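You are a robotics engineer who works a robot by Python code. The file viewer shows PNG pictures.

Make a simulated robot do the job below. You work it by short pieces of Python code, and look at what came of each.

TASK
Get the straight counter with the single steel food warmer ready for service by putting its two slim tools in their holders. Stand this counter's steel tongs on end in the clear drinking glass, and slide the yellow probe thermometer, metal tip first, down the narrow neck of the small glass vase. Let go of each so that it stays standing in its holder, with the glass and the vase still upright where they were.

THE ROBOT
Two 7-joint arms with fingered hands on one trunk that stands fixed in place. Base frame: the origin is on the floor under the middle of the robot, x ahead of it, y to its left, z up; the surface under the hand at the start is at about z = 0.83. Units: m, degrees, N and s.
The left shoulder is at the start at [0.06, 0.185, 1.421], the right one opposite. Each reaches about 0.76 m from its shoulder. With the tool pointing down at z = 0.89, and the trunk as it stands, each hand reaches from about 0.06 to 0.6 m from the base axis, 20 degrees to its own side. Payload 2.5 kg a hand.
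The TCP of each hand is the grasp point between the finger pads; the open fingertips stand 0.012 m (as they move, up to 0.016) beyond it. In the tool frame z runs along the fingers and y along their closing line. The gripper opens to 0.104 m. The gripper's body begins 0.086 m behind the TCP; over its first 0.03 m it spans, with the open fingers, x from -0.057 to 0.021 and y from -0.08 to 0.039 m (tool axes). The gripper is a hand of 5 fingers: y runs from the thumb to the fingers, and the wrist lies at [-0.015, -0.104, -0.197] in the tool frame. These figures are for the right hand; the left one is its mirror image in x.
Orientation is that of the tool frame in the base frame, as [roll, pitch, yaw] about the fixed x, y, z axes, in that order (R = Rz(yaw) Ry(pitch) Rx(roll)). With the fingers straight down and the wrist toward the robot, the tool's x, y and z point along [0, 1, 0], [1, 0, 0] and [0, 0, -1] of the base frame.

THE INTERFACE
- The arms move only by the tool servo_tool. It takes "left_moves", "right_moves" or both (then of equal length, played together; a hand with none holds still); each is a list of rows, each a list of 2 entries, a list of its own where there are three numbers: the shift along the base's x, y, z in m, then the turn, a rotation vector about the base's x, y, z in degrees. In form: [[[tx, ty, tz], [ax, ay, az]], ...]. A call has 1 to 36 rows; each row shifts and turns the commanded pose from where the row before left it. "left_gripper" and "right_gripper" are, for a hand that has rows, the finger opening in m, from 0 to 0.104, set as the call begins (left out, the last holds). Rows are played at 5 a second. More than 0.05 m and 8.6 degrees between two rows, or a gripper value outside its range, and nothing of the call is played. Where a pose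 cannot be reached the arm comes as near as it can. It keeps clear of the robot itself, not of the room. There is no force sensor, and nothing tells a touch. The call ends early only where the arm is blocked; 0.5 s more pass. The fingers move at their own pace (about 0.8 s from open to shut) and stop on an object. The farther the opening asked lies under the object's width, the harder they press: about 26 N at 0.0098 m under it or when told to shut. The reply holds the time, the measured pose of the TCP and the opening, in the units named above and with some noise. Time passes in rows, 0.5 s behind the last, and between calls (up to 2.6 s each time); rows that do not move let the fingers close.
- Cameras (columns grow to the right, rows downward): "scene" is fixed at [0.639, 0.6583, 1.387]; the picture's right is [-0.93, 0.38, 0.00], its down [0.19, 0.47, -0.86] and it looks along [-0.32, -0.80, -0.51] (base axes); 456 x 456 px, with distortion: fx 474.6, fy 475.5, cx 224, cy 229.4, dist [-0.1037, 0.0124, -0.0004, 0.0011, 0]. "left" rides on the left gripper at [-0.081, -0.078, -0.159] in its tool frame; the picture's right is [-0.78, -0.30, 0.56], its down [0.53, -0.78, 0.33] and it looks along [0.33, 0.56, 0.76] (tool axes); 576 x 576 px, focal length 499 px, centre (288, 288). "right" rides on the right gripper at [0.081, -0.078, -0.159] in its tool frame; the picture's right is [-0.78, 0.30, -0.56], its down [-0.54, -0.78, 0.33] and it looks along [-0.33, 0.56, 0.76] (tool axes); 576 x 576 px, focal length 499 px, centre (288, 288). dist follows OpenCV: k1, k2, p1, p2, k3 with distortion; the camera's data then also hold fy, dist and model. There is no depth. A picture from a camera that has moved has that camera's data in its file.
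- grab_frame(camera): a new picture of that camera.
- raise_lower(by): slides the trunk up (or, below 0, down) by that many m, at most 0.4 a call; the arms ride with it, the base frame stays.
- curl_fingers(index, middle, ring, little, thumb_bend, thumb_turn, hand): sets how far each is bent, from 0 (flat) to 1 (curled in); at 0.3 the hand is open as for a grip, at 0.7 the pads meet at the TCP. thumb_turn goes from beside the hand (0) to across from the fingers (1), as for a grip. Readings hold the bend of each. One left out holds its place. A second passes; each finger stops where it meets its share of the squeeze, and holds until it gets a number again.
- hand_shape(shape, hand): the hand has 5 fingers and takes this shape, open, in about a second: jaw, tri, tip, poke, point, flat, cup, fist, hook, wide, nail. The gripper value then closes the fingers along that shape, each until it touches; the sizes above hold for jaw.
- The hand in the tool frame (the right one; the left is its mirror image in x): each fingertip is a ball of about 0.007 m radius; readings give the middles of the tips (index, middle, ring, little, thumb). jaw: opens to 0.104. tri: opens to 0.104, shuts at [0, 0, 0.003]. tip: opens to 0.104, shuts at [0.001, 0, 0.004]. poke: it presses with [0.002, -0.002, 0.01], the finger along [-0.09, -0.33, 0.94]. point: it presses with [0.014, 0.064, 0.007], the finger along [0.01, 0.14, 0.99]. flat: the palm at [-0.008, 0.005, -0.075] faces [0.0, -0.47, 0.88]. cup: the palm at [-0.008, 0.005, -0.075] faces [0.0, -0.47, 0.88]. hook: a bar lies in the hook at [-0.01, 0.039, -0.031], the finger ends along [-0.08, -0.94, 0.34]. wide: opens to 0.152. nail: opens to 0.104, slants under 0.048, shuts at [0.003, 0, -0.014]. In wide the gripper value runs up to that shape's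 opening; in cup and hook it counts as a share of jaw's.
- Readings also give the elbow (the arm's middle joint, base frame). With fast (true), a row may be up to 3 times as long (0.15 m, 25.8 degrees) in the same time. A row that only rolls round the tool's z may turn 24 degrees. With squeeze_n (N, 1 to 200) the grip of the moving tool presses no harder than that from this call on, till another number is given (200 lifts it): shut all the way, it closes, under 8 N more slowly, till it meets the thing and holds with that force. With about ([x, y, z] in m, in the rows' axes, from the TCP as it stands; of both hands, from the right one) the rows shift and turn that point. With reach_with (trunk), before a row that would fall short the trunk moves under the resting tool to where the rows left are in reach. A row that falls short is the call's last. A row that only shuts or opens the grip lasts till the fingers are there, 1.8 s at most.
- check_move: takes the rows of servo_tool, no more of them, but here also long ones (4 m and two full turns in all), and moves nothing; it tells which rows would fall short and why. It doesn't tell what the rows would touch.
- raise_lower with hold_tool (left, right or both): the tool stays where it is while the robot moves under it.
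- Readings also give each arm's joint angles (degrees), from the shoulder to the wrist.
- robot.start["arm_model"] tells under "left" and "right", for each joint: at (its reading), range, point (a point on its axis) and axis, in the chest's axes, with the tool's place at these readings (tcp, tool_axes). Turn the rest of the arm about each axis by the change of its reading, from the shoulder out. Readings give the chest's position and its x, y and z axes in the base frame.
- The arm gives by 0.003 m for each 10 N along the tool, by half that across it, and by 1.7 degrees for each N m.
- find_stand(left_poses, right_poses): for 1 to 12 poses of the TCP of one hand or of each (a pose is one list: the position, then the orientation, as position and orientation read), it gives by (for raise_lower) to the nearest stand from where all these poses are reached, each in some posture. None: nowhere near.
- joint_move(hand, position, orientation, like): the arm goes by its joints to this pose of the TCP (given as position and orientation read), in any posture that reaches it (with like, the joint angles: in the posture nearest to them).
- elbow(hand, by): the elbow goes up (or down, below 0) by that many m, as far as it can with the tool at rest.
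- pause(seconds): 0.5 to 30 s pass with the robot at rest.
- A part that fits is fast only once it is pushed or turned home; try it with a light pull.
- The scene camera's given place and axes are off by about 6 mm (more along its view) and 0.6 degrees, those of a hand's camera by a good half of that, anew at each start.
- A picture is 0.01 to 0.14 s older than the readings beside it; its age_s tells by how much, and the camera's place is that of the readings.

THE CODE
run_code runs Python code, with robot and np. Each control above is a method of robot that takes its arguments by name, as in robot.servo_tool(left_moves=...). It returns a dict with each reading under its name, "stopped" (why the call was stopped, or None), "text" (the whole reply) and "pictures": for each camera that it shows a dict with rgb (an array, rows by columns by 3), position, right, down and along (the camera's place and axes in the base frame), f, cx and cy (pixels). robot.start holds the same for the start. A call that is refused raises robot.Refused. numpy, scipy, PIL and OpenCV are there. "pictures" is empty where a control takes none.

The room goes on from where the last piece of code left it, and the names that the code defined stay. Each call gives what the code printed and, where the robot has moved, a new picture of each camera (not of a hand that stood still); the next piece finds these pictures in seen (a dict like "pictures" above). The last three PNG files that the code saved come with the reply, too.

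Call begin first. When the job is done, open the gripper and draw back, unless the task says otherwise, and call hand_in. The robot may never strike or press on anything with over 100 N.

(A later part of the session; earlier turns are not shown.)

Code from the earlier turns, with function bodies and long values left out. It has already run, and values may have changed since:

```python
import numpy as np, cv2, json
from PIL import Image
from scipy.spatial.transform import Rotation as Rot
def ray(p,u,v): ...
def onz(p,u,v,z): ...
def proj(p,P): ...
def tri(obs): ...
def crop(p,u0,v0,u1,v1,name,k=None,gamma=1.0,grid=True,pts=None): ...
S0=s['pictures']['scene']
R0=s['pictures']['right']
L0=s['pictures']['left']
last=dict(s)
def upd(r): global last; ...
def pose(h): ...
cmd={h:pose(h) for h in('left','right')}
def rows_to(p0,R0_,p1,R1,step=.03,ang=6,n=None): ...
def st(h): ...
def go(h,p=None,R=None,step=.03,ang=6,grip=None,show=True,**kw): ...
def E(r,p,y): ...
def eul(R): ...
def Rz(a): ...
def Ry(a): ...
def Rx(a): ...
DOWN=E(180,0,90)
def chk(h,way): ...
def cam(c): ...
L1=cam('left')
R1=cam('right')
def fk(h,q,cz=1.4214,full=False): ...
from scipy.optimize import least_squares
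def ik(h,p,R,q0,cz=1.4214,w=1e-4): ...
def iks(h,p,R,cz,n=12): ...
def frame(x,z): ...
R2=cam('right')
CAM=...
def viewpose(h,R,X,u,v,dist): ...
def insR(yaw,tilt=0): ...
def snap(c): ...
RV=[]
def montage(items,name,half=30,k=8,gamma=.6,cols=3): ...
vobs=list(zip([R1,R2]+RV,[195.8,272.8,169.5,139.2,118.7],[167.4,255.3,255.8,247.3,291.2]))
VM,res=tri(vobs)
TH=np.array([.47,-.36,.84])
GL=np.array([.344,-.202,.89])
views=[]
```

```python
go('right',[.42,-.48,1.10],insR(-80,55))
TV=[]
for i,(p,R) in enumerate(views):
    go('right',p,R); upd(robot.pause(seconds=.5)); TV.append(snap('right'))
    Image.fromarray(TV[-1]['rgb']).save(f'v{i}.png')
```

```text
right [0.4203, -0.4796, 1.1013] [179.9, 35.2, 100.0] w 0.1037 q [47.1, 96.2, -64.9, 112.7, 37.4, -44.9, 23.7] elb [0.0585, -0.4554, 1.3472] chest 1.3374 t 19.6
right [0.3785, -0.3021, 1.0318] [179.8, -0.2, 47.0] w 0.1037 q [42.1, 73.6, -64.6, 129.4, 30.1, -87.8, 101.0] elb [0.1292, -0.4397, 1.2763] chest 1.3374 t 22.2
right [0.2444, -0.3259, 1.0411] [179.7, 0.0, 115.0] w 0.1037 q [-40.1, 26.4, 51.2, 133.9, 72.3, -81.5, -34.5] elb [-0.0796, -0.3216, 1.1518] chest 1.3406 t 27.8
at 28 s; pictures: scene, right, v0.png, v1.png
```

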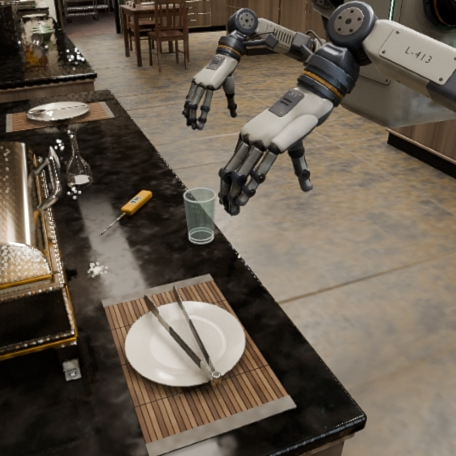

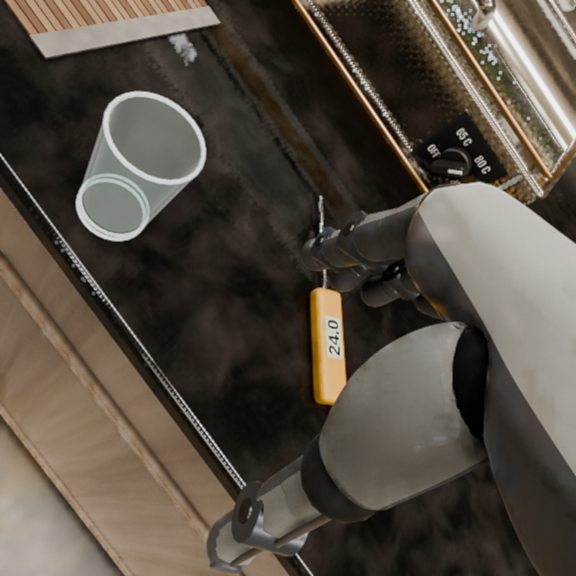

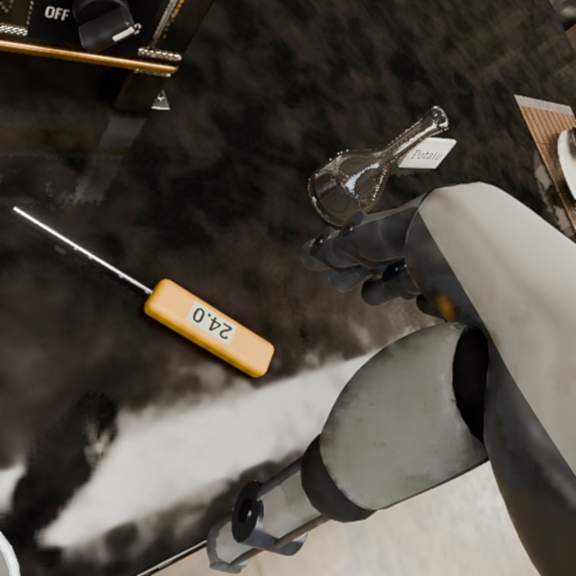

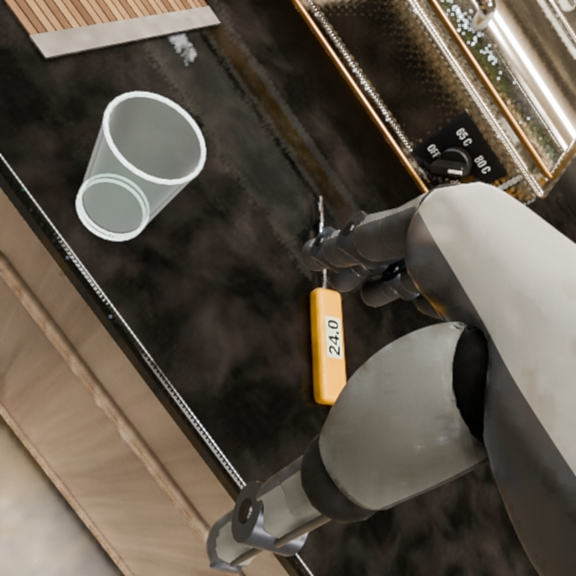

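```python
obs_tip=[(R0,69,141),(TV[0],14,209),(TV[1],321,196)]
X,res=tri(obs_tip);print(X,res)
obs_d=[(R0,125,293),(TV[0],211,323),(TV[1],334,337)]
Xd,res=tri(obs_d);print(Xd,res)
montage([(p,(u,v)) for p,u,v in obs_tip]+[(p,(u,v)) for p,u,v in obs_d],'a.png',half=35,k=6,gamma=1)
crop(TV[1],60,80,230,250,'b.png')
montage([(TV[0],VM),(R0,VM)],'c.png',half=35,k=6,cols=2)
```

```text
[ 0.5512 -0.2641  0.8447] [array([-2.4, -0.1]), array([ 0.1, -1.9]), array([0.7, 1.1])]
[ 0.4435 -0.3807  0.8516] [array([-1.2,  0.5]), array([-0.2, -0.8]), array([0.6, 0.3])]
tile origin 34 106 k 6
tile origin -21 174 k 6
tile origin 286 161 k 6
tile origin 90 258 k 6
tile origin 176 288 k 6
tile origin 299 302 k 6
tile origin 398 81 k 6
tile origin 370 230 k 6
at 28 s; pictures: a.png, b.png, c.png
```

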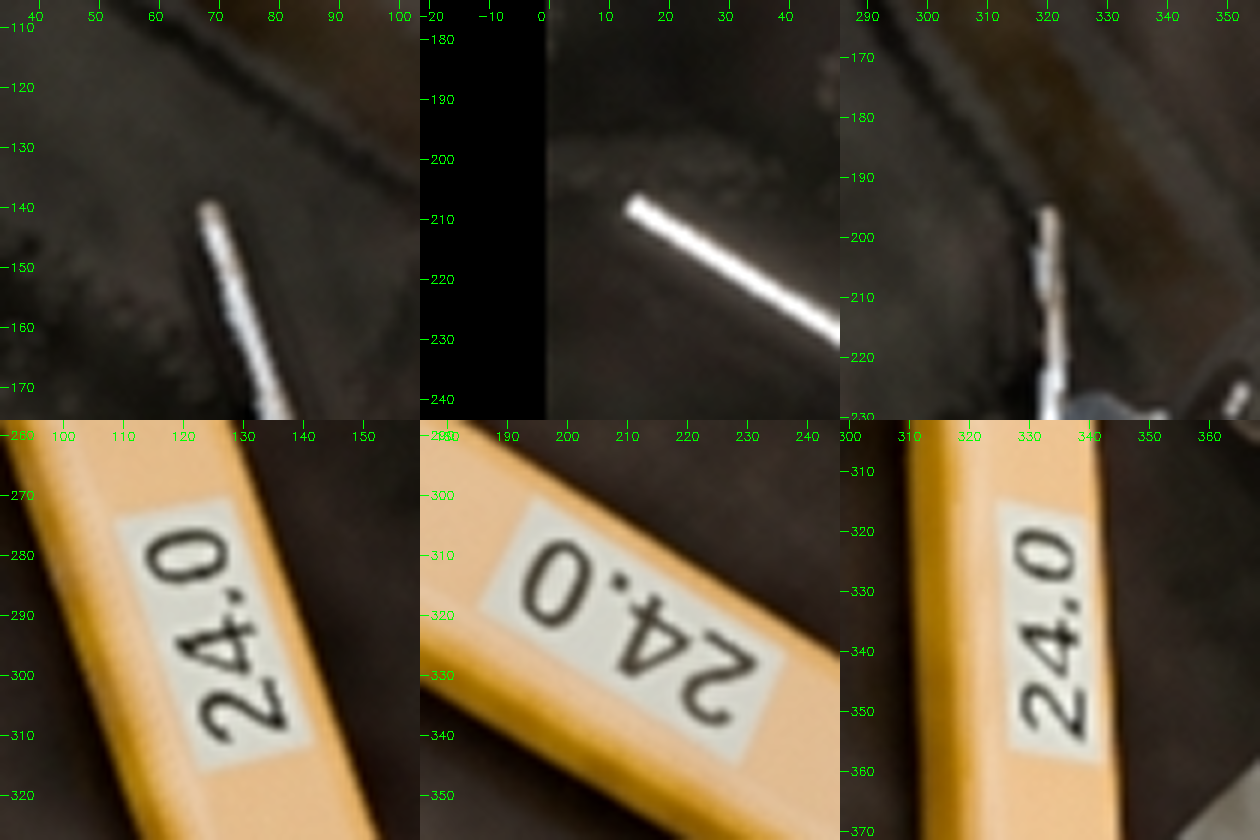

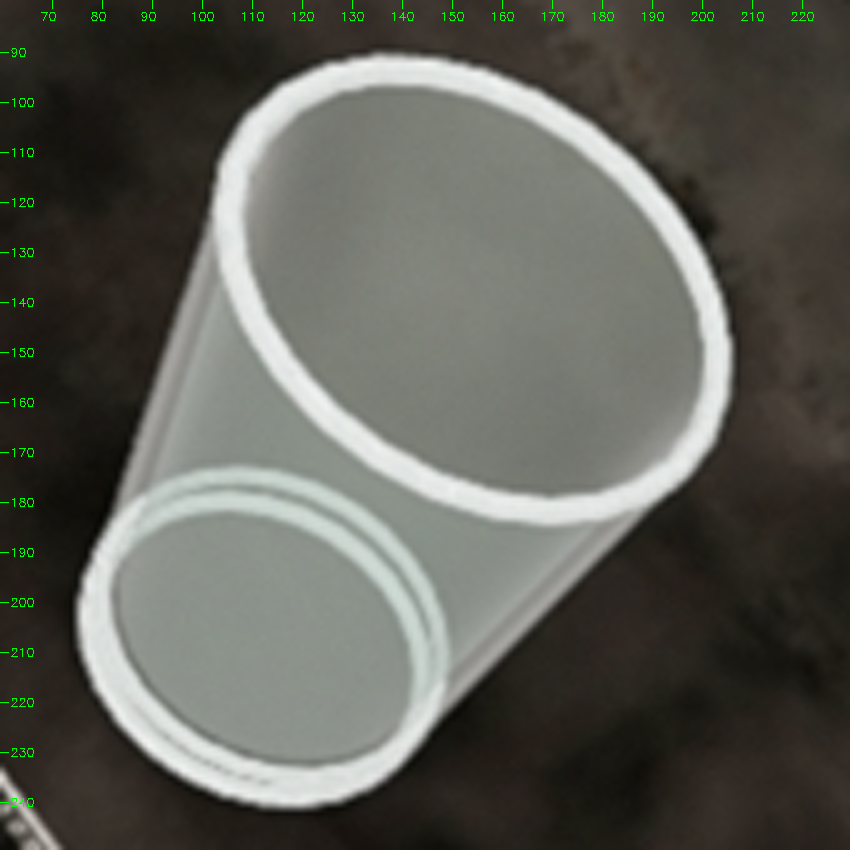

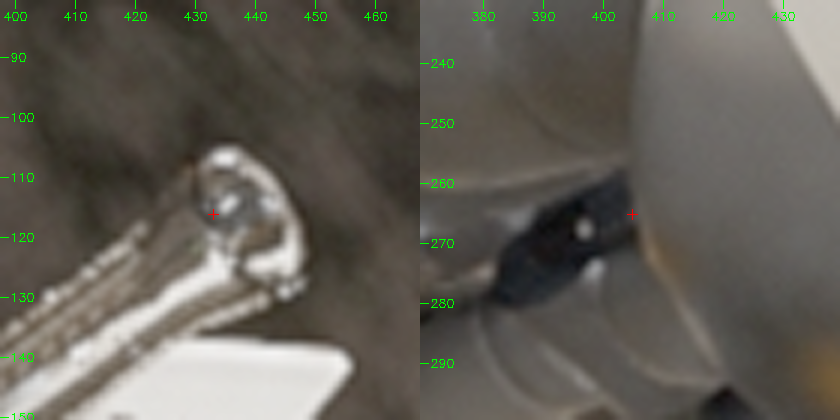

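```python
for p in [R0,R1,R2]+RV+TV: p['name']='right'
for p in [L0,L1]: p['name']='left'
S0['name']='scene'
CAL={c:np.zeros(6) for c in('left','right','scene')}
def fix(p,cal=None):
    c=(cal or CAL)[p['name']];M=np.stack([p['right'],p['down'],p['along']],1)
    M2=M@Rot.from_rotvec(c[3:]).as_matrix();q=dict(p)
    q['position']=np.array(p['position'])+M@c[:3];q['right'],q['down'],q['along']=M2.T
    return q
def snap(c):
    p=cam(c);p['name']=c
    p['poses']={h:pose(h) for h in('left','right')}
    return p
PT={'vm':vobs+[(TV[0],438.7,117.3),(S0,72.5,132)],
 'tip':[(R0,68.2,139.3),(TV[0],13.2,207.3),(TV[1],320.2,194.8),(S0,100,235)],
 'dA':[(R0,108.7,273.8),(TV[0],185.2,318.7),(TV[1],324.3,315.2)],
 'dB':[(R0,127.5,270.0),(TV[0],194.3,299.8),(TV[1],339.8,317.8)],
 'dC':[(R0,141.8,311.8),(TV[0],236.8,326.7),(TV[1],342.3,359.5)],
 'dD':[(R0,123.2,316.3),(TV[0],228.8,345.3),(TV[1],326.5,356.8)],
 'grim':[(TV[1],154,137),(S0,199.6,194.3)],
}
def BA(verbose=True):
    global CAL,XP
    names=list(PT);cs=['left','right','scene']
    x0=np.r_[np.zeros(18),np.concatenate([tri(PT[n])[0] for n in names])]
    sig=np.r_[[.003]*3,[.005]*3,[.003]*3,[.005]*3,[.006]*3,[.009]*3]
    def f(x):
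        cal={c:x[6*i:6*i+6] for i,c in enumerate(cs)};r=[x[:18]/sig]
        for i,n in enumerate(names):
            for p,u,v in PT[n]: r.append((proj(fix(p,cal),x[18+3*i:21+3*i])[0]-[u,v])/.8)
        return np.concatenate(r)
    o=least_squares(f,x0,x_scale=.003,loss='soft_l1',f_scale=2)
    C=np.linalg.inv(o.jac.T@o.jac);sd=np.sqrt(np.diag(C))
    CAL={c:o.x[6*i:6*i+6] for i,c in enumerate(cs)};XP={n:o.x[18+3*i:21+3*i] for i,n in enumerate(names)}
    print(CAL)
    for i,n in enumerate(names):
        print(n,XP[n],'sd',sd[18+3*i:21+3*i],[tuple(np.round(proj(fix(p),XP[n])[0]-[u,v],1).tolist()) for p,u,v in PT[n]] if verbose else '')
BA()
Xc=tri([(R1,288,267),(R2,335,322)])[0];print(Xc)
montage([(p,Xc+[-.005,-.02,-.008]) for p in [R1,R2]+RV+TV[:1]],'a.png',half=70,k=3,gamma=1)
```

```text
{'left': array([0., 0., 0., 0., 0., 0.]), 'right': array([-0.0001,  0.0009,  0.0003, -0.005 , -0.0074, -0.0035]), 'scene': array([ 0.0082,  0.0067, -0.0077, -0.0035,  0.0026,  0.0043])}
vm [ 0.5535 -0.5764  0.9793] sd [0.0007 0.0005 0.0008] [(0.8, 1.3), (0.1, 0.8), (-0.8, -0.2), (-1.3, -0.3), (1.3, -0.1), (0.2, -0.2), (-0.5, -0.8)]
tip [ 0.5515 -0.2617  0.8374] sd [0.0011 0.0007 0.0018] [(-0.9, -0.0), (0.3, -0.2), (0.4, 0.2), (-0.3, 0.4)]
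dA [ 0.4493 -0.36    0.8447] sd [0.0008 0.0006 0.0017] [(-0.4, 0.6), (-0.0, -0.4), (0.3, -0.2)]
dB [ 0.4626 -0.3719  0.8453] sd [0.0009 0.0007 0.0017] [(-0.2, 0.2), (0.2, -0.3), (-0.2, -0.1)]
dC [ 0.4343 -0.402   0.8454] sd [0.0008 0.0007 0.0017] [(-0.0, 0.2), (0.3, -0.3), (-0.4, -0.2)]
dD [ 0.4213 -0.3897  0.8452] sd [0.0008 0.0006 0.0017] [(-0.4, 0.4), (0.0, -0.4), (0.2, -0.1)]
grim [ 0.3391 -0.1792  0.9347] sd [0.0019 0.0012 0.0026] [(0.3, -0.0), (1.1, 0.4)]
[ 0.6176 -0.7152  0.8728]
tile origin 227 214 k 3
tile origin 273 266 k 3
tile origin 196 181 k 3
tile origin 80 279 k 3
tile origin -61 283 k 3
tile origin 350 73 k 3
at 28 s; pictures: a.png
```

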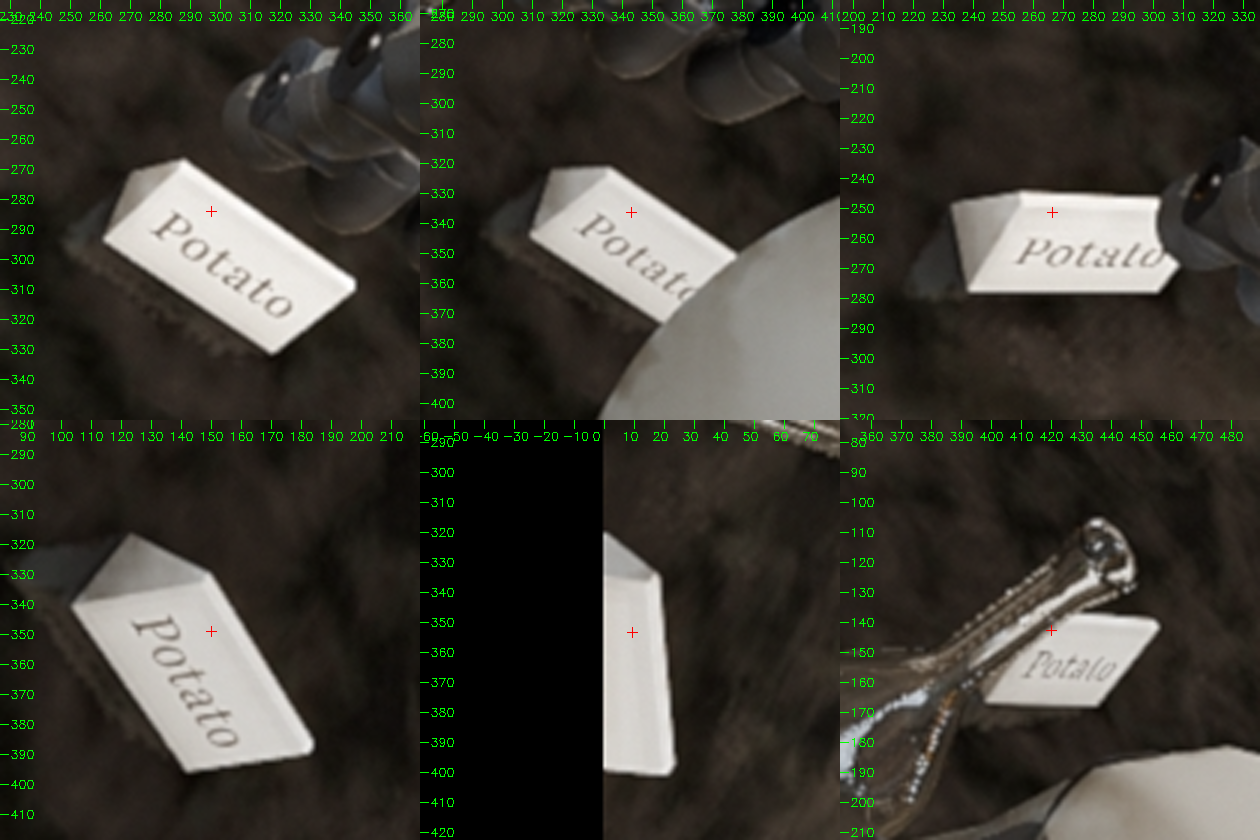

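```python
PT['c1']=[(R1,260.5,293.2),(R2,308.5,343.8),(RV[0],238.2,278.2),(RV[1],102.8,340.8),(TV[0],397.2,167.2)]
PT['c2']=[(R1,317.8,332.2),(RV[0],301.5,278.5),(RV[1],141.8,396.5),(TV[0],436.2,168.5)]
PT['c3']=[(R1,270.2,270.5),(R2,316.2,321.5),(RV[0],232.2,248.2),(RV[1],122.8,315.8)]
PT['c4']=[(R1,345.5,307.8),(RV[1],184.2,386.8),(RV[2],23.5,397.5),(TV[0],455.5,140.2)]
BA()
go('right',[.32,-.47,1.10],Rz(25)*DOWN)
TG=np.array([.485,.10,.86])
views=[]
for R,X,u,v,dd in [(Rz(-45)*DOWN,TG,420,300,.36),(Rz(-60)*Rx(0)*DOWN,[.40,-.1,.87],400,300,.42)]:
    p=viewpose('left',R,X,u,v,dd);views.append((p,R));print(p,eul(R),'cam',p+R.apply(CAM['left']['p']))
chk('left',views)
```

```text
{'left': array([0., 0., 0., 0., 0., 0.]), 'right': array([-0.0009,  0.0014,  0.0001, -0.0041, -0.0055, -0.0025]), 'scene': array([ 0.0081,  0.0065, -0.0076, -0.0036,  0.0026,  0.0047])}
vm [ 0.5533 -0.5763  0.9794] sd [0.0007 0.0005 0.0007] [(0.7, 1.4), (0.1, 0.9), (-0.5, -0.1), (-1.0, -0.4), (1.8, -0.1), (-0.2, -0.0), (-0.5, -0.7)]
tip [ 0.5515 -0.2617  0.8376] sd [0.0011 0.0005 0.0016] [(-1.1, 0.0), (0.4, -0.3), (0.2, 0.2), (-0.3, 0.3)]
dA [ 0.4494 -0.36    0.8447] sd [0.0008 0.0006 0.0016] [(-0.5, 0.7), (0.0, -0.5), (0.2, -0.2)]
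dB [ 0.4627 -0.3719  0.8453] sd [0.0008 0.0006 0.0016] [(-0.3, 0.3), (0.3, -0.4), (-0.2, -0.2)]
dC [ 0.4344 -0.402   0.8453] sd [0.0008 0.0007 0.0016] [(-0.1, 0.3), (0.3, -0.4), (-0.4, -0.3)]
dD [ 0.4214 -0.3897  0.8451] sd [0.0007 0.0006 0.0016] [(-0.5, 0.6), (0.1, -0.5), (0.1, -0.2)]
grim [ 0.339  -0.1792  0.9347] sd [0.0019 0.0012 0.0025] [(0.3, -0.0), (1.1, 0.4)]
c1 [ 0.5939 -0.7126  0.8303] sd [0.0011 0.0013 0.0019] [(0.2, 0.5), (0.3, 1.0), (-1.1, -0.4), (-0.3, -0.7), (1.1, -0.5)]
c2 [ 0.5925 -0.793   0.8314] sd [0.0011 0.0016 0.0019] [(0.1, 0.3), (-0.1, 0.1), (-0.3, -0.1), (0.2, -0.6)]
c3 [ 0.6251 -0.7117  0.8321] sd [0.0017 0.0015 0.0026] [(0.1, -0.0), (0.2, 0.4), (-0.4, 0.2), (0.3, -0.2)]
c4 [ 0.6114 -0.7938  0.8716] sd [0.0011 0.0016 0.0013] [(-0.1, 0.9), (-0.8, 0.0), (0.7, -0.0), (-0.2, -0.6)]
right [0.3175, -0.4692, 1.1008] [179.8, -0.3, 114.9] w 0.1037 q [-24.3, 54.8, 52.4, 96.2, 85.2, -87.0, -43.3] elb [0.0106, -0.4127, 1.2058] chest 1.3406 t 30.0
[0.4499 0.1802 1.0199] [180.0, 0.0, 45.0] cam [0.3374 0.1781 1.1789]
[0.3516 0.0046 1.0774] [180.0, 0.0, 30.000000000000004] cam [0.2425 0.0316 1.2364]
every row is in reach
left fingertips at the last pose, as now bent (base frame): [[0.378, -0.049, 1.072], [0.393, -0.041, 1.071], [0.408, -0.033, 1.075], [0.42, -0.023, 1.094], [0.325, 0.056, 1.073]]
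at 30 s; pictures: scene, right
```

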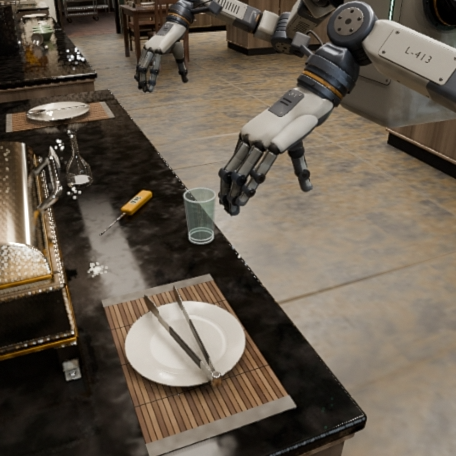

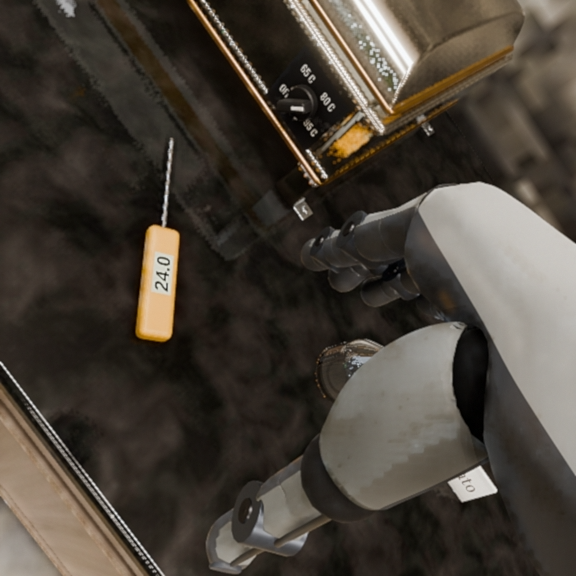

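```python
TV.append(snap('right'))
LV=[]
for i,(p,R) in enumerate(views):
    go('left',p,R); upd(robot.pause(seconds=.5)); LV.append(snap('left'))
    Image.fromarray(LV[-1]['rgb']).resize((1152,1152),Image.BICUBIC).save(f'v{i}.png')
```

```text
left [0.4515, 0.1792, 1.0181] [179.7, 0.3, 44.9] w 0.1037 q [45.1, 60.0, -58.9, 103.3, 73.4, -49.0, -9.3] elb [0.1742, 0.4096, 1.2418] chest 1.3406 t 32.0
left [0.3546, 0.0039, 1.0767] [-180.0, -0.2, 30.0] w 0.1037 q [53.2, 40.0, -65.5, 126.3, 55.8, -69.6, 17.6] elb [0.241, 0.3452, 1.2181] chest 1.3402 t 34.3
at 35 s; pictures: scene, left, v0.png, v1.png
```

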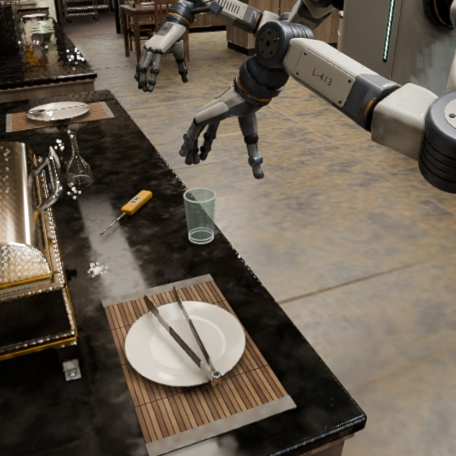

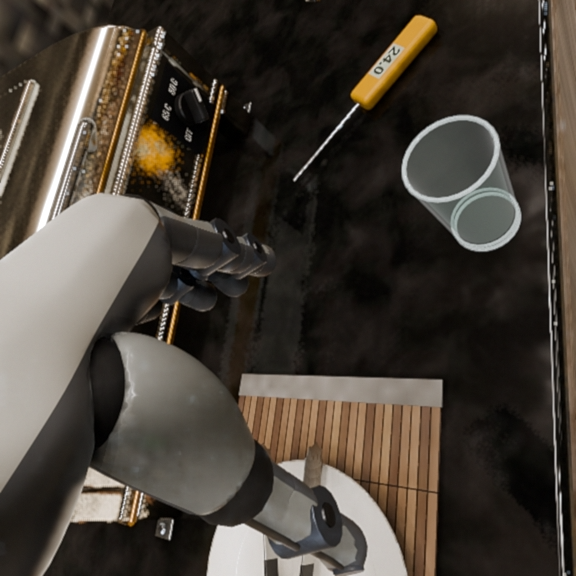

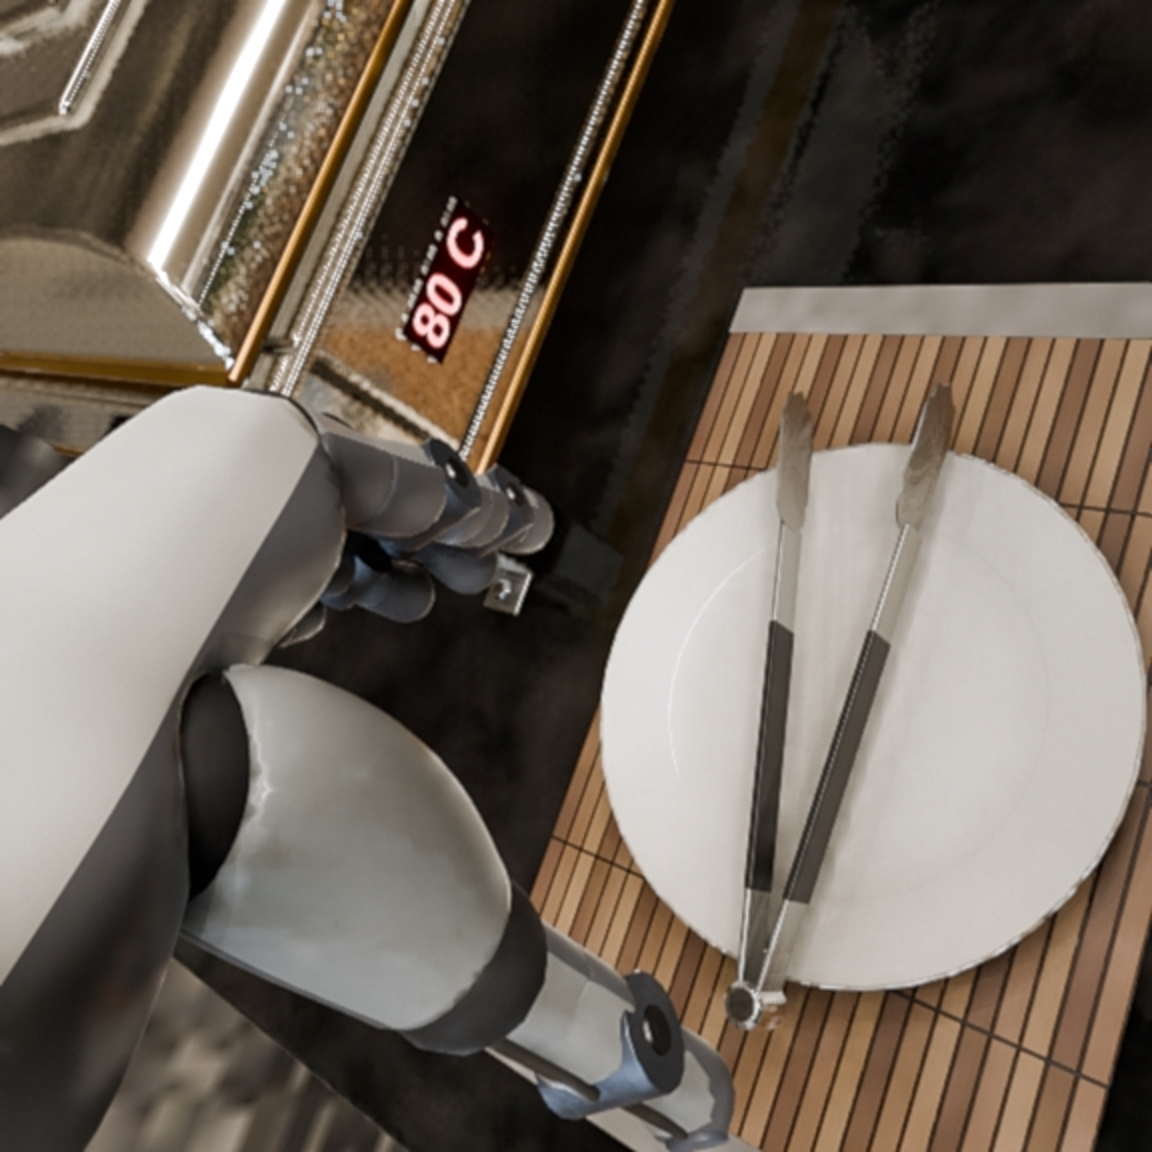

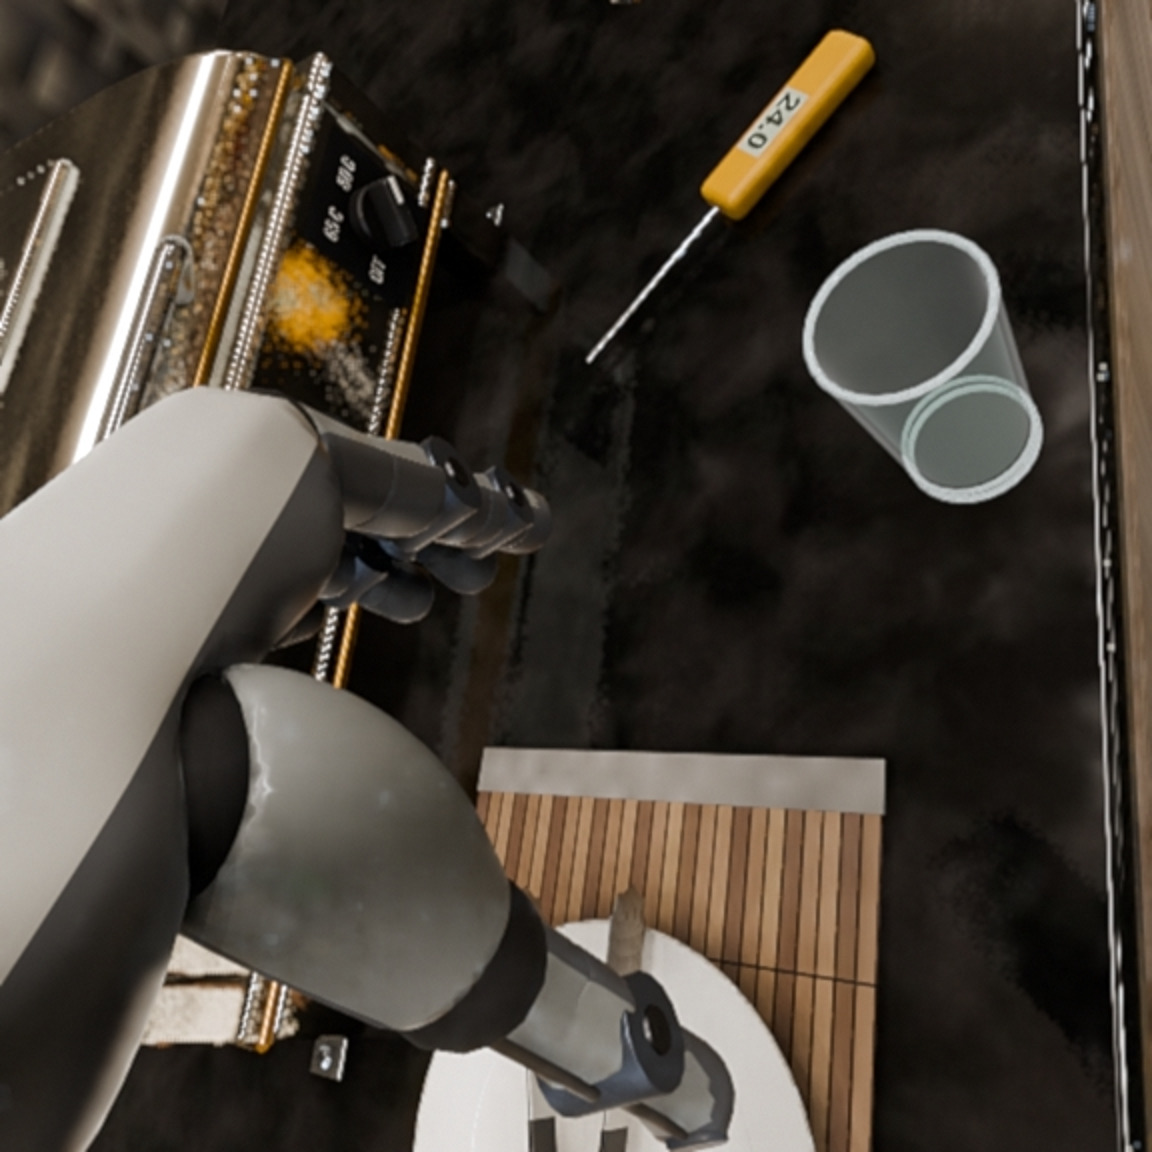

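```python
PT['hinge']=[(LV[0],370,500.5),(L1,329.2,361.8),(S0,215.7,373.8)]
PT['fe']=[(LV[0],386,310),(L1,429.5,263.2)]
PT['ne']=[(LV[0],435,315),(L1,453.2,292.8)]
PT['fs']=[(LV[0],373,443.5),(L1,356.2,334.5)]
PT['ns']=[(LV[0],393.5,449),(L1,362.8,346.5)]
PT['feb']=[(LV[0],396.5,316.5),(L1,436.5,270.5)]
PT['neb']=[(LV[0],444.5,322),(L1,459.8,299.8)]
PT['ft']=[(LV[0],397.5,195),(L1,511,186.8),(S0,144,295)]
PT['nt']=[(LV[0],470,190.5),(L1,557.8,229.5),(S0,173.5,286),(LV[1],315,443)]
PT['matf']=[(LV[0],372,143.5),(L1,549,114),(LV[1],242,373),(TV[1],220,22),(S0,101.2,299.8),(L0,502,418)]
PT['matn']=[(LV[1],442,379.5),(TV[1],46,57),(S0,209.5,273.2)]
PT['tip'].append((LV[1],294,180))
for n,uv in zip(['dA','dB','dC','dD'],[(377.5,78.5),(367,72.5),(392.5,42.5),(403,48)]): PT[n].append((LV[1],*uv))
PT['grim'].append((LV[1],450.5,158))
PT['gbase']=[(LV[1],486.5,221.5),(TV[1],111.5,209.5),(S0,201,236.5)]
BA()
def circ(c,r,n=40): a=np.linspace(0,2*np.pi,n,endpoint=False);return np.array(c)+r*np.c_[np.cos(a),np.sin(a),0*a]
crop(fix(LV[1]),390,100,540,260,'a.png',pts=np.r_[circ(XP['grim'],.035),circ(XP['gbase'],.028)])
```

```text
{'left': array([ 0.0029, -0.0023,  0.0009, -0.004 ,  0.0034,  0.0053]), 'right': array([-0.0011,  0.0008,  0.0005, -0.0048, -0.0045, -0.0038]), 'scene': array([ 0.0062,  0.0134, -0.0041,  0.0016,  0.0037,  0.0075])}
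vm [ 0.5536 -0.5764  0.9794] sd [0.0006 0.0005 0.0007] [(0.8, 1.3), (-0.0, 0.9), (-0.8, -0.2), (-1.1, -0.3), (1.6, 0.1), (-0.2, -0.1), (-1.0, -0.7)]
tip [ 0.5509 -0.2621  0.8381] sd [0.0009 0.0005 0.0013] [(-1.4, 0.1), (0.7, 0.1), (0.2, 0.6), (-0.2, -0.2), (-1.9, 0.7)]
dA [ 0.4494 -0.3601  0.8454] sd [0.0007 0.0006 0.0013] [(-0.7, 0.5), (0.1, -0.6), (0.5, -0.1), (0.3, 0.1)]
dB [ 0.4624 -0.3719  0.8465] sd [0.0007 0.0006 0.0013] [(-0.5, 0.0), (0.6, -0.4), (0.1, -0.0), (0.2, 0.4)]
dC [ 0.4346 -0.4021  0.8459] sd [0.0007 0.0006 0.0013] [(-0.2, 0.0), (0.2, -0.6), (-0.2, -0.2), (0.5, -0.0)]
dD [ 0.4219 -0.3899  0.8453] sd [0.0007 0.0006 0.0013] [(-0.5, 0.2), (-0.3, -0.9), (0.3, -0.0), (0.9, -0.3)]
grim [ 0.3403 -0.1788  0.9337] sd [0.0006 0.0006 0.0011] [(0.7, -0.1), (0.8, 0.3), (0.4, 0.2)]
c1 [ 0.594  -0.7128  0.8307] sd [0.0011 0.0013 0.0019] [(0.2, 0.5), (0.3, 1.1), (-1.1, -0.5), (-0.5, -0.5), (1.2, -0.6)]
c2 [ 0.5927 -0.7932  0.8318] sd [0.0011 0.0016 0.0019] [(0.0, 0.3), (-0.1, -0.1), (-0.5, -0.0), (0.3, -0.7)]
c3 [ 0.625  -0.7117  0.8328] sd [0.0016 0.0015 0.0025] [(0.1, -0.1), (0.1, 0.4), (-0.4, 0.1), (0.2, -0.0)]
c4 [ 0.6117 -0.7938  0.8721] sd [0.0011 0.0016 0.0012] [(-0.1, 0.8), (-0.8, 0.0), (0.6, 0.0), (-0.1, -0.8)]
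hinge [0.4712 0.2331 0.8664] sd [0.0009 0.0008 0.0021] [(-0.1, -0.2), (-0.1, 0.6), (-0.3, 0.0)]
fe [0.503  0.1125 0.8639] sd [0.0017 0.0007 0.0034] [(-0.2, -0.1), (0.1, 0.2)]
ne [0.4674 0.1086 0.8644] sd [0.0013 0.0006 0.0032] [(-0.1, -0.1), (0.1, 0.2)]
fs [0.4841 0.2011 0.8592] sd [0.002  0.001  0.0043] [(-0.2, -0.1), (0.1, 0.3)]
ns [0.4681 0.1989 0.8631] sd [0.0018 0.001  0.0042] [(-0.5, -0.3), (0.3, 0.8)]
feb [0.5019 0.1121 0.8478] sd [0.0018 0.0007 0.0036] [(-0.2, -0.1), (0.1, 0.3)]
neb [0.4663 0.1085 0.8481] sd [0.0014 0.0006 0.0034] [(-0.2, -0.1), (0.1, 0.3)]
ft [0.5204 0.0256 0.8688] sd [0.001  0.0008 0.002 ] [(0.8, -0.6), (-0.9, -0.2), (0.0, 0.9)]
nt [0.4664 0.0193 0.8685] sd [0.0008 0.0006 0.0017] [(2.5, -0.0), (-0.9, -0.3), (-0.5, 0.6), (-0.6, -0.3)]
matf [ 0.5851 -0.0417  0.8318] sd [0.0008 0.0005 0.0013] [(0.2, -0.5), (-0.6, -0.4), (0.4, 1.2), (-0.5, 0.5), (1.3, -0.9), (-0.0, -1.2)]
matn [ 0.3749 -0.0416  0.832 ] sd [0.0007 0.0006 0.0013] [(0.2, 0.2), (0.2, 0.0), (-0.0, -0.2)]
gbase [ 0.3414 -0.1794  0.8295] sd [0.0007 0.0006 0.0013] [(0.2, -0.0), (0.2, -0.1), (0.2, 0.3)]
at 35 s; pictures: a.png
```

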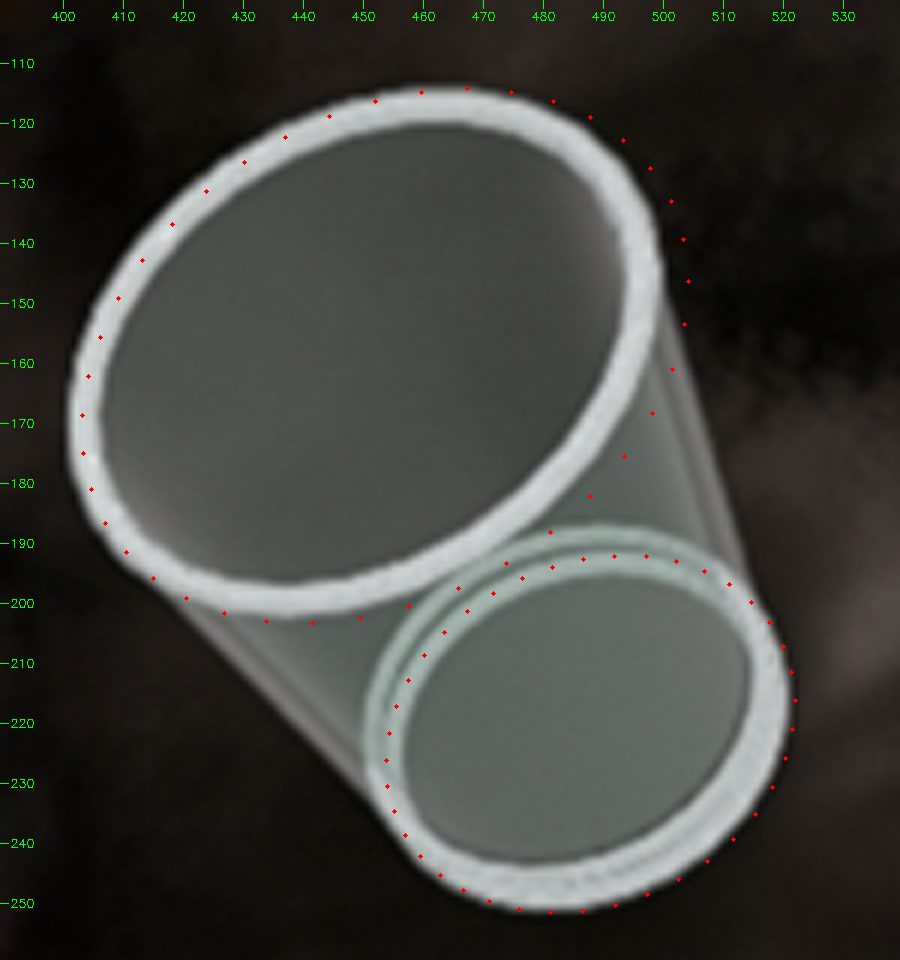

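```python
def grip(h,w,n=3,**kw):
    r=upd(robot.servo_tool(**{h+'_moves':[[[0,0,0],[0,0,0]]]*n,h+'_gripper':w},**kw))
    print(h,'w',last[h+'_gripper_width'],'bend',last[h+'_bend'],'\n',last[h+'_fingertips']);return r
for w in (.06,.045,.03): grip('right',w)
upd(robot.hand_shape(shape='tri',hand='left'))
for w in (.07,.045,.01): grip('left',w)
DC=np.mean([XP[n] for n in('dA','dB','dC','dD')],0);ax=np.array([np.cos(np.radians(47.45)),np.sin(np.radians(47.45)),0]);ay=np.array([ax[1],-ax[0],0])
pts=[DC+a*ax+b*ay+[0,0,z] for a in(.052,-.058) for b in(-.015,.015) for z in(0,-.015)]
crop(fix(TV[0]),130,260,290,390,'a.png',pts=pts)
crop(fix(LV[1]),330,0,460,125,'b.png',pts=pts)
```

```text
right w 0.0602 bend [0.47, 0.47, 0.47, 0.47, 0.47, 1.0] 
 [[0.0062, 0.0368, 0.0046], [-0.0103, 0.0372, 0.0043], [-0.0262, 0.0382, -0.0001], [-0.0416, 0.0404, -0.0118], [-0.0004, -0.037, 0.0034]]
right w 0.0443 bend [0.52, 0.53, 0.53, 0.53, 0.52, 1.0] 
 [[0.0062, 0.0292, 0.0039], [-0.0106, 0.0283, 0.0039], [-0.0271, 0.0303, -0.0001], [-0.0416, 0.0318, -0.0123], [0.0004, -0.0312, 0.0029]]
right w 0.0293 bend [0.59, 0.59, 0.58, 0.59, 0.58, 1.0] 
 [[0.0061, 0.0215, 0.0041], [-0.0111, 0.0219, 0.0044], [-0.0275, 0.0228, -0.0005], [-0.043, 0.0235, -0.012], [0.0002, -0.0232, 0.0027]]
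left w 0.0708 bend [0.43, 0.43, 0.95, 0.96, 0.43, 0.99] 
 [[-0.0092, 0.042, 0.0041], [0.0085, 0.0424, 0.0043], [0.0249, -0.0061, -0.0542], [0.0357, -0.008, -0.0617], [-0.0006, -0.043, 0.0028]]
left w 0.0432 bend [0.52, 0.53, 0.95, 0.96, 0.54, 1.0] 
 [[-0.0087, 0.0301, 0.0042], [0.0086, 0.0303, 0.0044], [0.0249, -0.0061, -0.0542], [0.036, -0.008, -0.0611], [-0.0003, -0.0301, 0.0031]]
left w 0.0093 bend [0.66, 0.67, 0.95, 0.96, 0.67, 1.0] 
 [[-0.0085, 0.0123, 0.004], [0.0094, 0.0117, 0.0045], [0.0249, -0.0061, -0.0542], [0.0374, -0.0082, -0.0625], [-0.0004, -0.0122, 0.0032]]
at 44 s; pictures: scene, right, left, a.png, b.png
```

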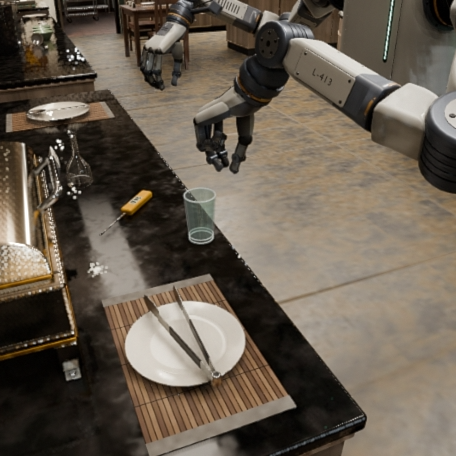

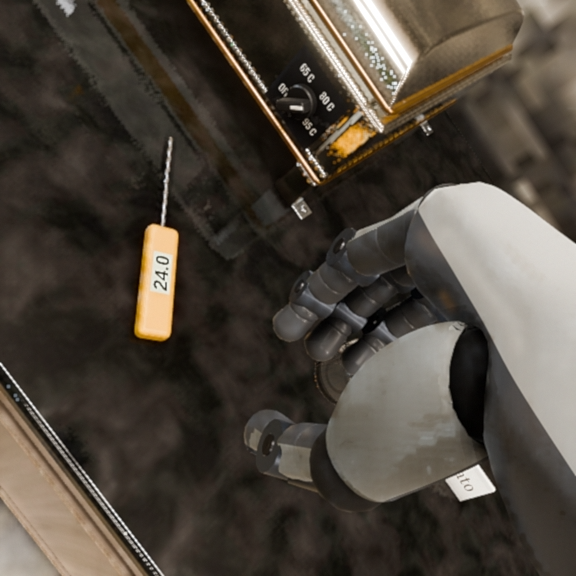

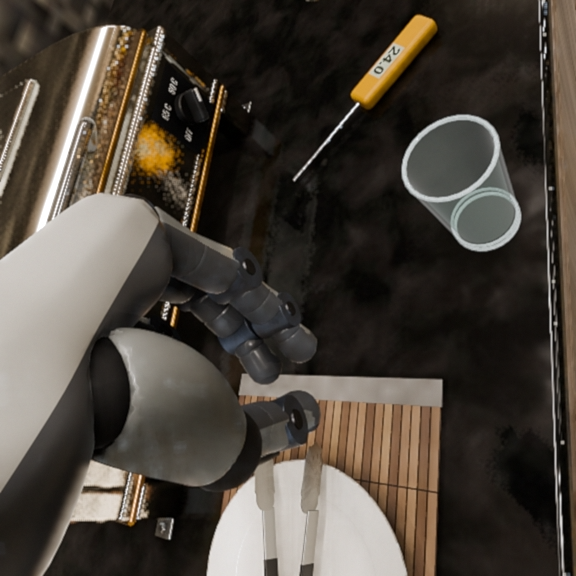

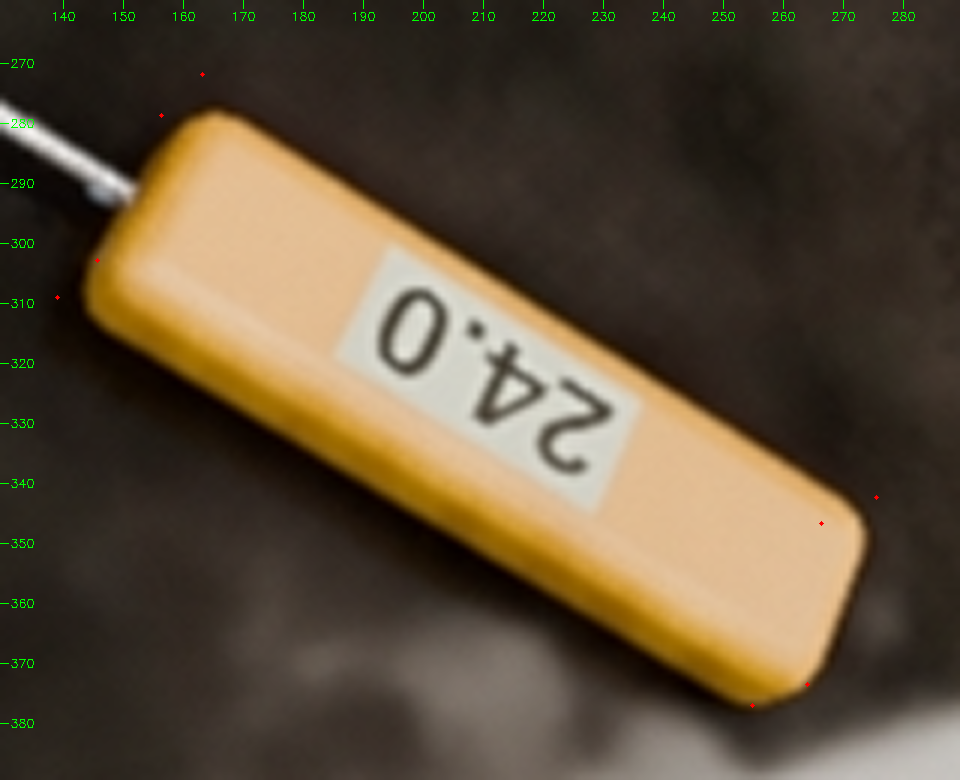

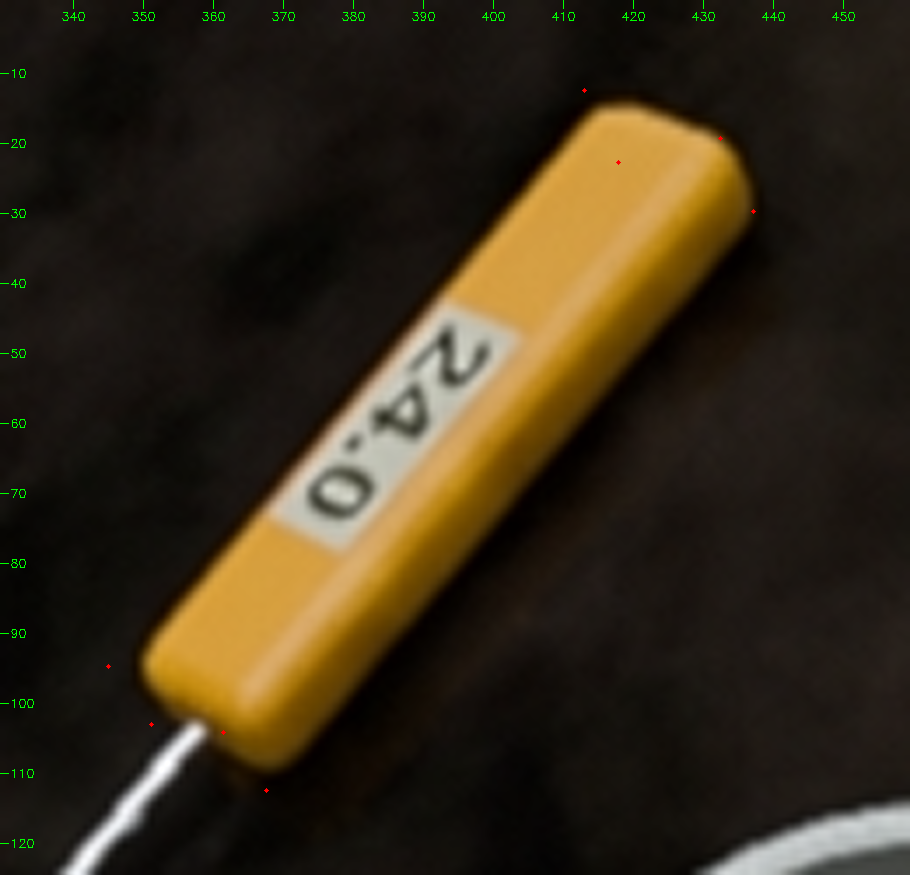

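```python
RT=frame(ax,[0,0,-1]);PG=DC+.010*ax
go('right',[.42,-.40,1.05],RT,grip=.065)
go('right',[PG[0],PG[1],.92],RT)
upd(robot.pause(seconds=.5));st('right')
TV.append(snap('right'))
crop(fix(TV[-1]),0,150,400,576,'a.png',pts=pts+[XP[n] for n in('dA','dB','dC','dD','tip')])
```

```text
right [0.4191, -0.3978, 1.05] [179.8, 0.0, 47.4] w 0.0636 q [3.3, 46.8, 5.5, 113.3, 20.8, -90.2, 50.6] elb [0.0899, -0.3806, 1.1558] chest 1.3402 t 47.2
right [0.4483, -0.3717, 0.9192] [179.7, 0.0, 47.6] w 0.0636 q [5.2, 34.5, -7.4, 92.7, 5.2, -70.0, 54.6] elb [0.1005, -0.3346, 1.1156] chest 1.3402 t 48.6
right [0.4467, -0.3707, 0.9181] [179.6, 0.0, 47.6] w 0.0636 q [5.1, 34.4, -7.4, 92.7, 5.1, -69.8, 54.7] elb [0.098, -0.3365, 1.1188] chest 1.3402 t 49.1
at 49 s; pictures: scene, right, a.png
```

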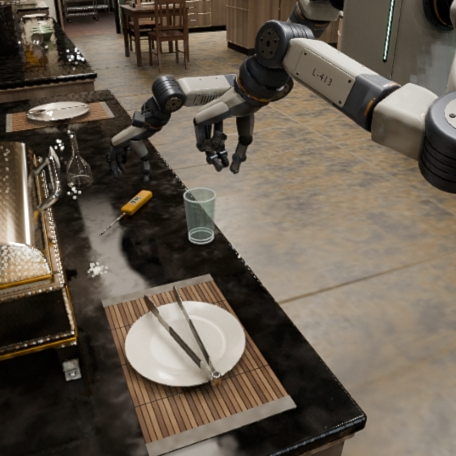

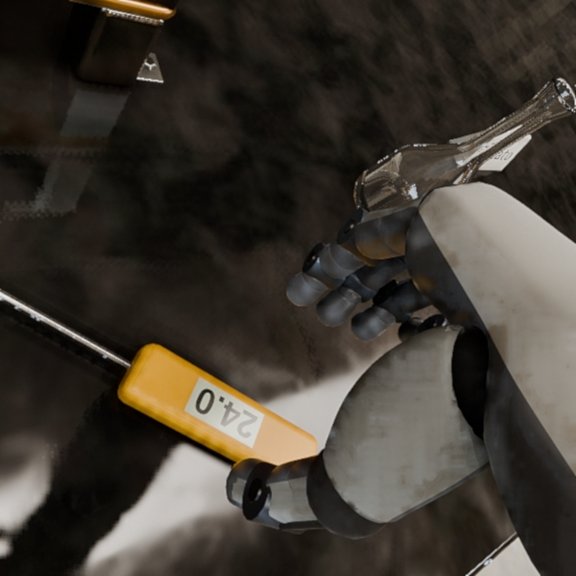

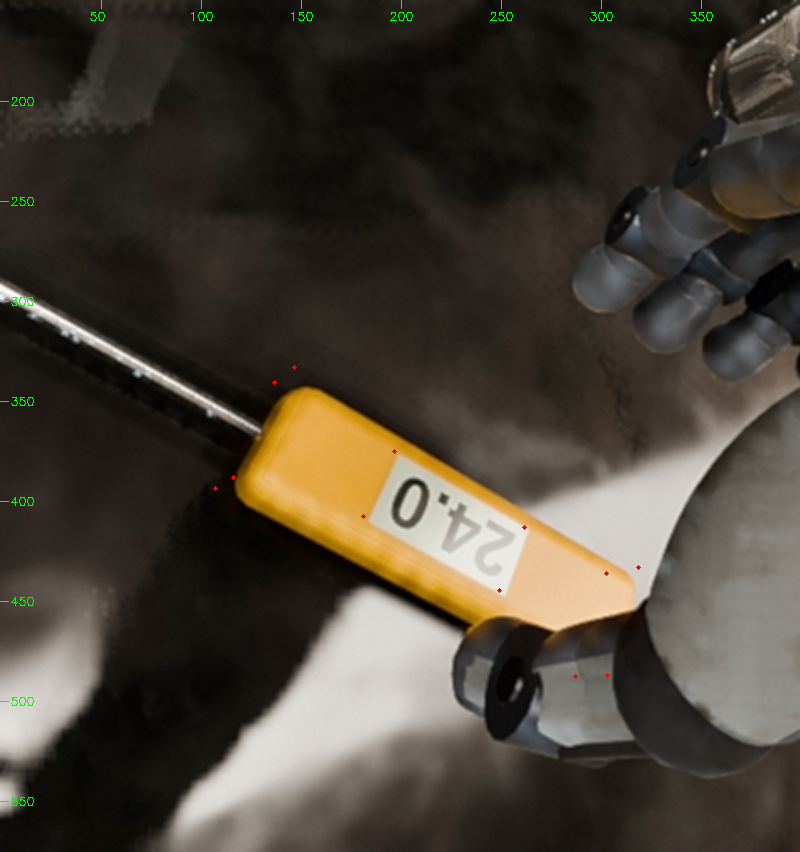

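```python
PT['dA'].append((TV[-1],183.3,410.3));PT['dB'].append((TV[-1],197.5,376.3));PT['dC'].append((TV[-1],264.3,414.5));PT['dD'].append((TV[-1],251.5,447))
def fine(h,p,R,n=2,tol=.0008,step=.012):
    p=np.array(p,float)
    for i in range(n):
        pm,Rm=pose(h);e=p-pm;er=R*Rm.inv()
        if np.linalg.norm(e)<tol and er.magnitude()<np.radians(.25): break
        pc,Rc=cmd[h]
        rows=rows_to(pc,Rc,pc+e,er*Rc,step,4)+[[[0,0,0],[0,0,0]]]*2
        r=upd(robot.servo_tool(**{h+'_moves':rows}));cmd[h]=(pc+e,er*Rc)
        if r.get('stopped'): print(r['text']);break
    st(h);print('err',pose(h)[0]-p,(pose(h)[1]*R.inv()).as_rotvec(degrees=True))
fine('right',[PG[0],PG[1],.865],RT)
fine('right',[PG[0],PG[1],.8445],RT,n=1,step=.006)
print(last['right_fingertips'])
```

```text
right [0.4481, -0.3744, 0.8643] [-179.9, -0.5, 47.2] w 0.0636 q [6.2, 30.5, -9.3, 80.8, 1.3, -59.4, 56.3] elb [0.1036, -0.3187, 1.1058] chest 1.3402 t 51.3
err [-0.0008 -0.0008 -0.0007] [ 0.4354 -0.2654 -0.2496]
right [0.4498, -0.3734, 0.8449] [179.8, 0.0, 47.1] w 0.0636 q [7.2, 28.7, -10.3, 75.7, -1.1, -55.8, 57.1] elb [0.1125, -0.3112, 1.105] chest 1.3402 t 52.6
err [0.0009 0.0002 0.0004] [-0.1357 -0.1469 -0.35  ]
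[[0.0059, 0.0392, 0.0035], [-0.0105, 0.0385, 0.0045], [-0.0263, 0.0408, -0.0001], [-0.0424, 0.0424, -0.0116], [0.0, -0.0409, 0.003]]
at 53 s; pictures: scene, right
```

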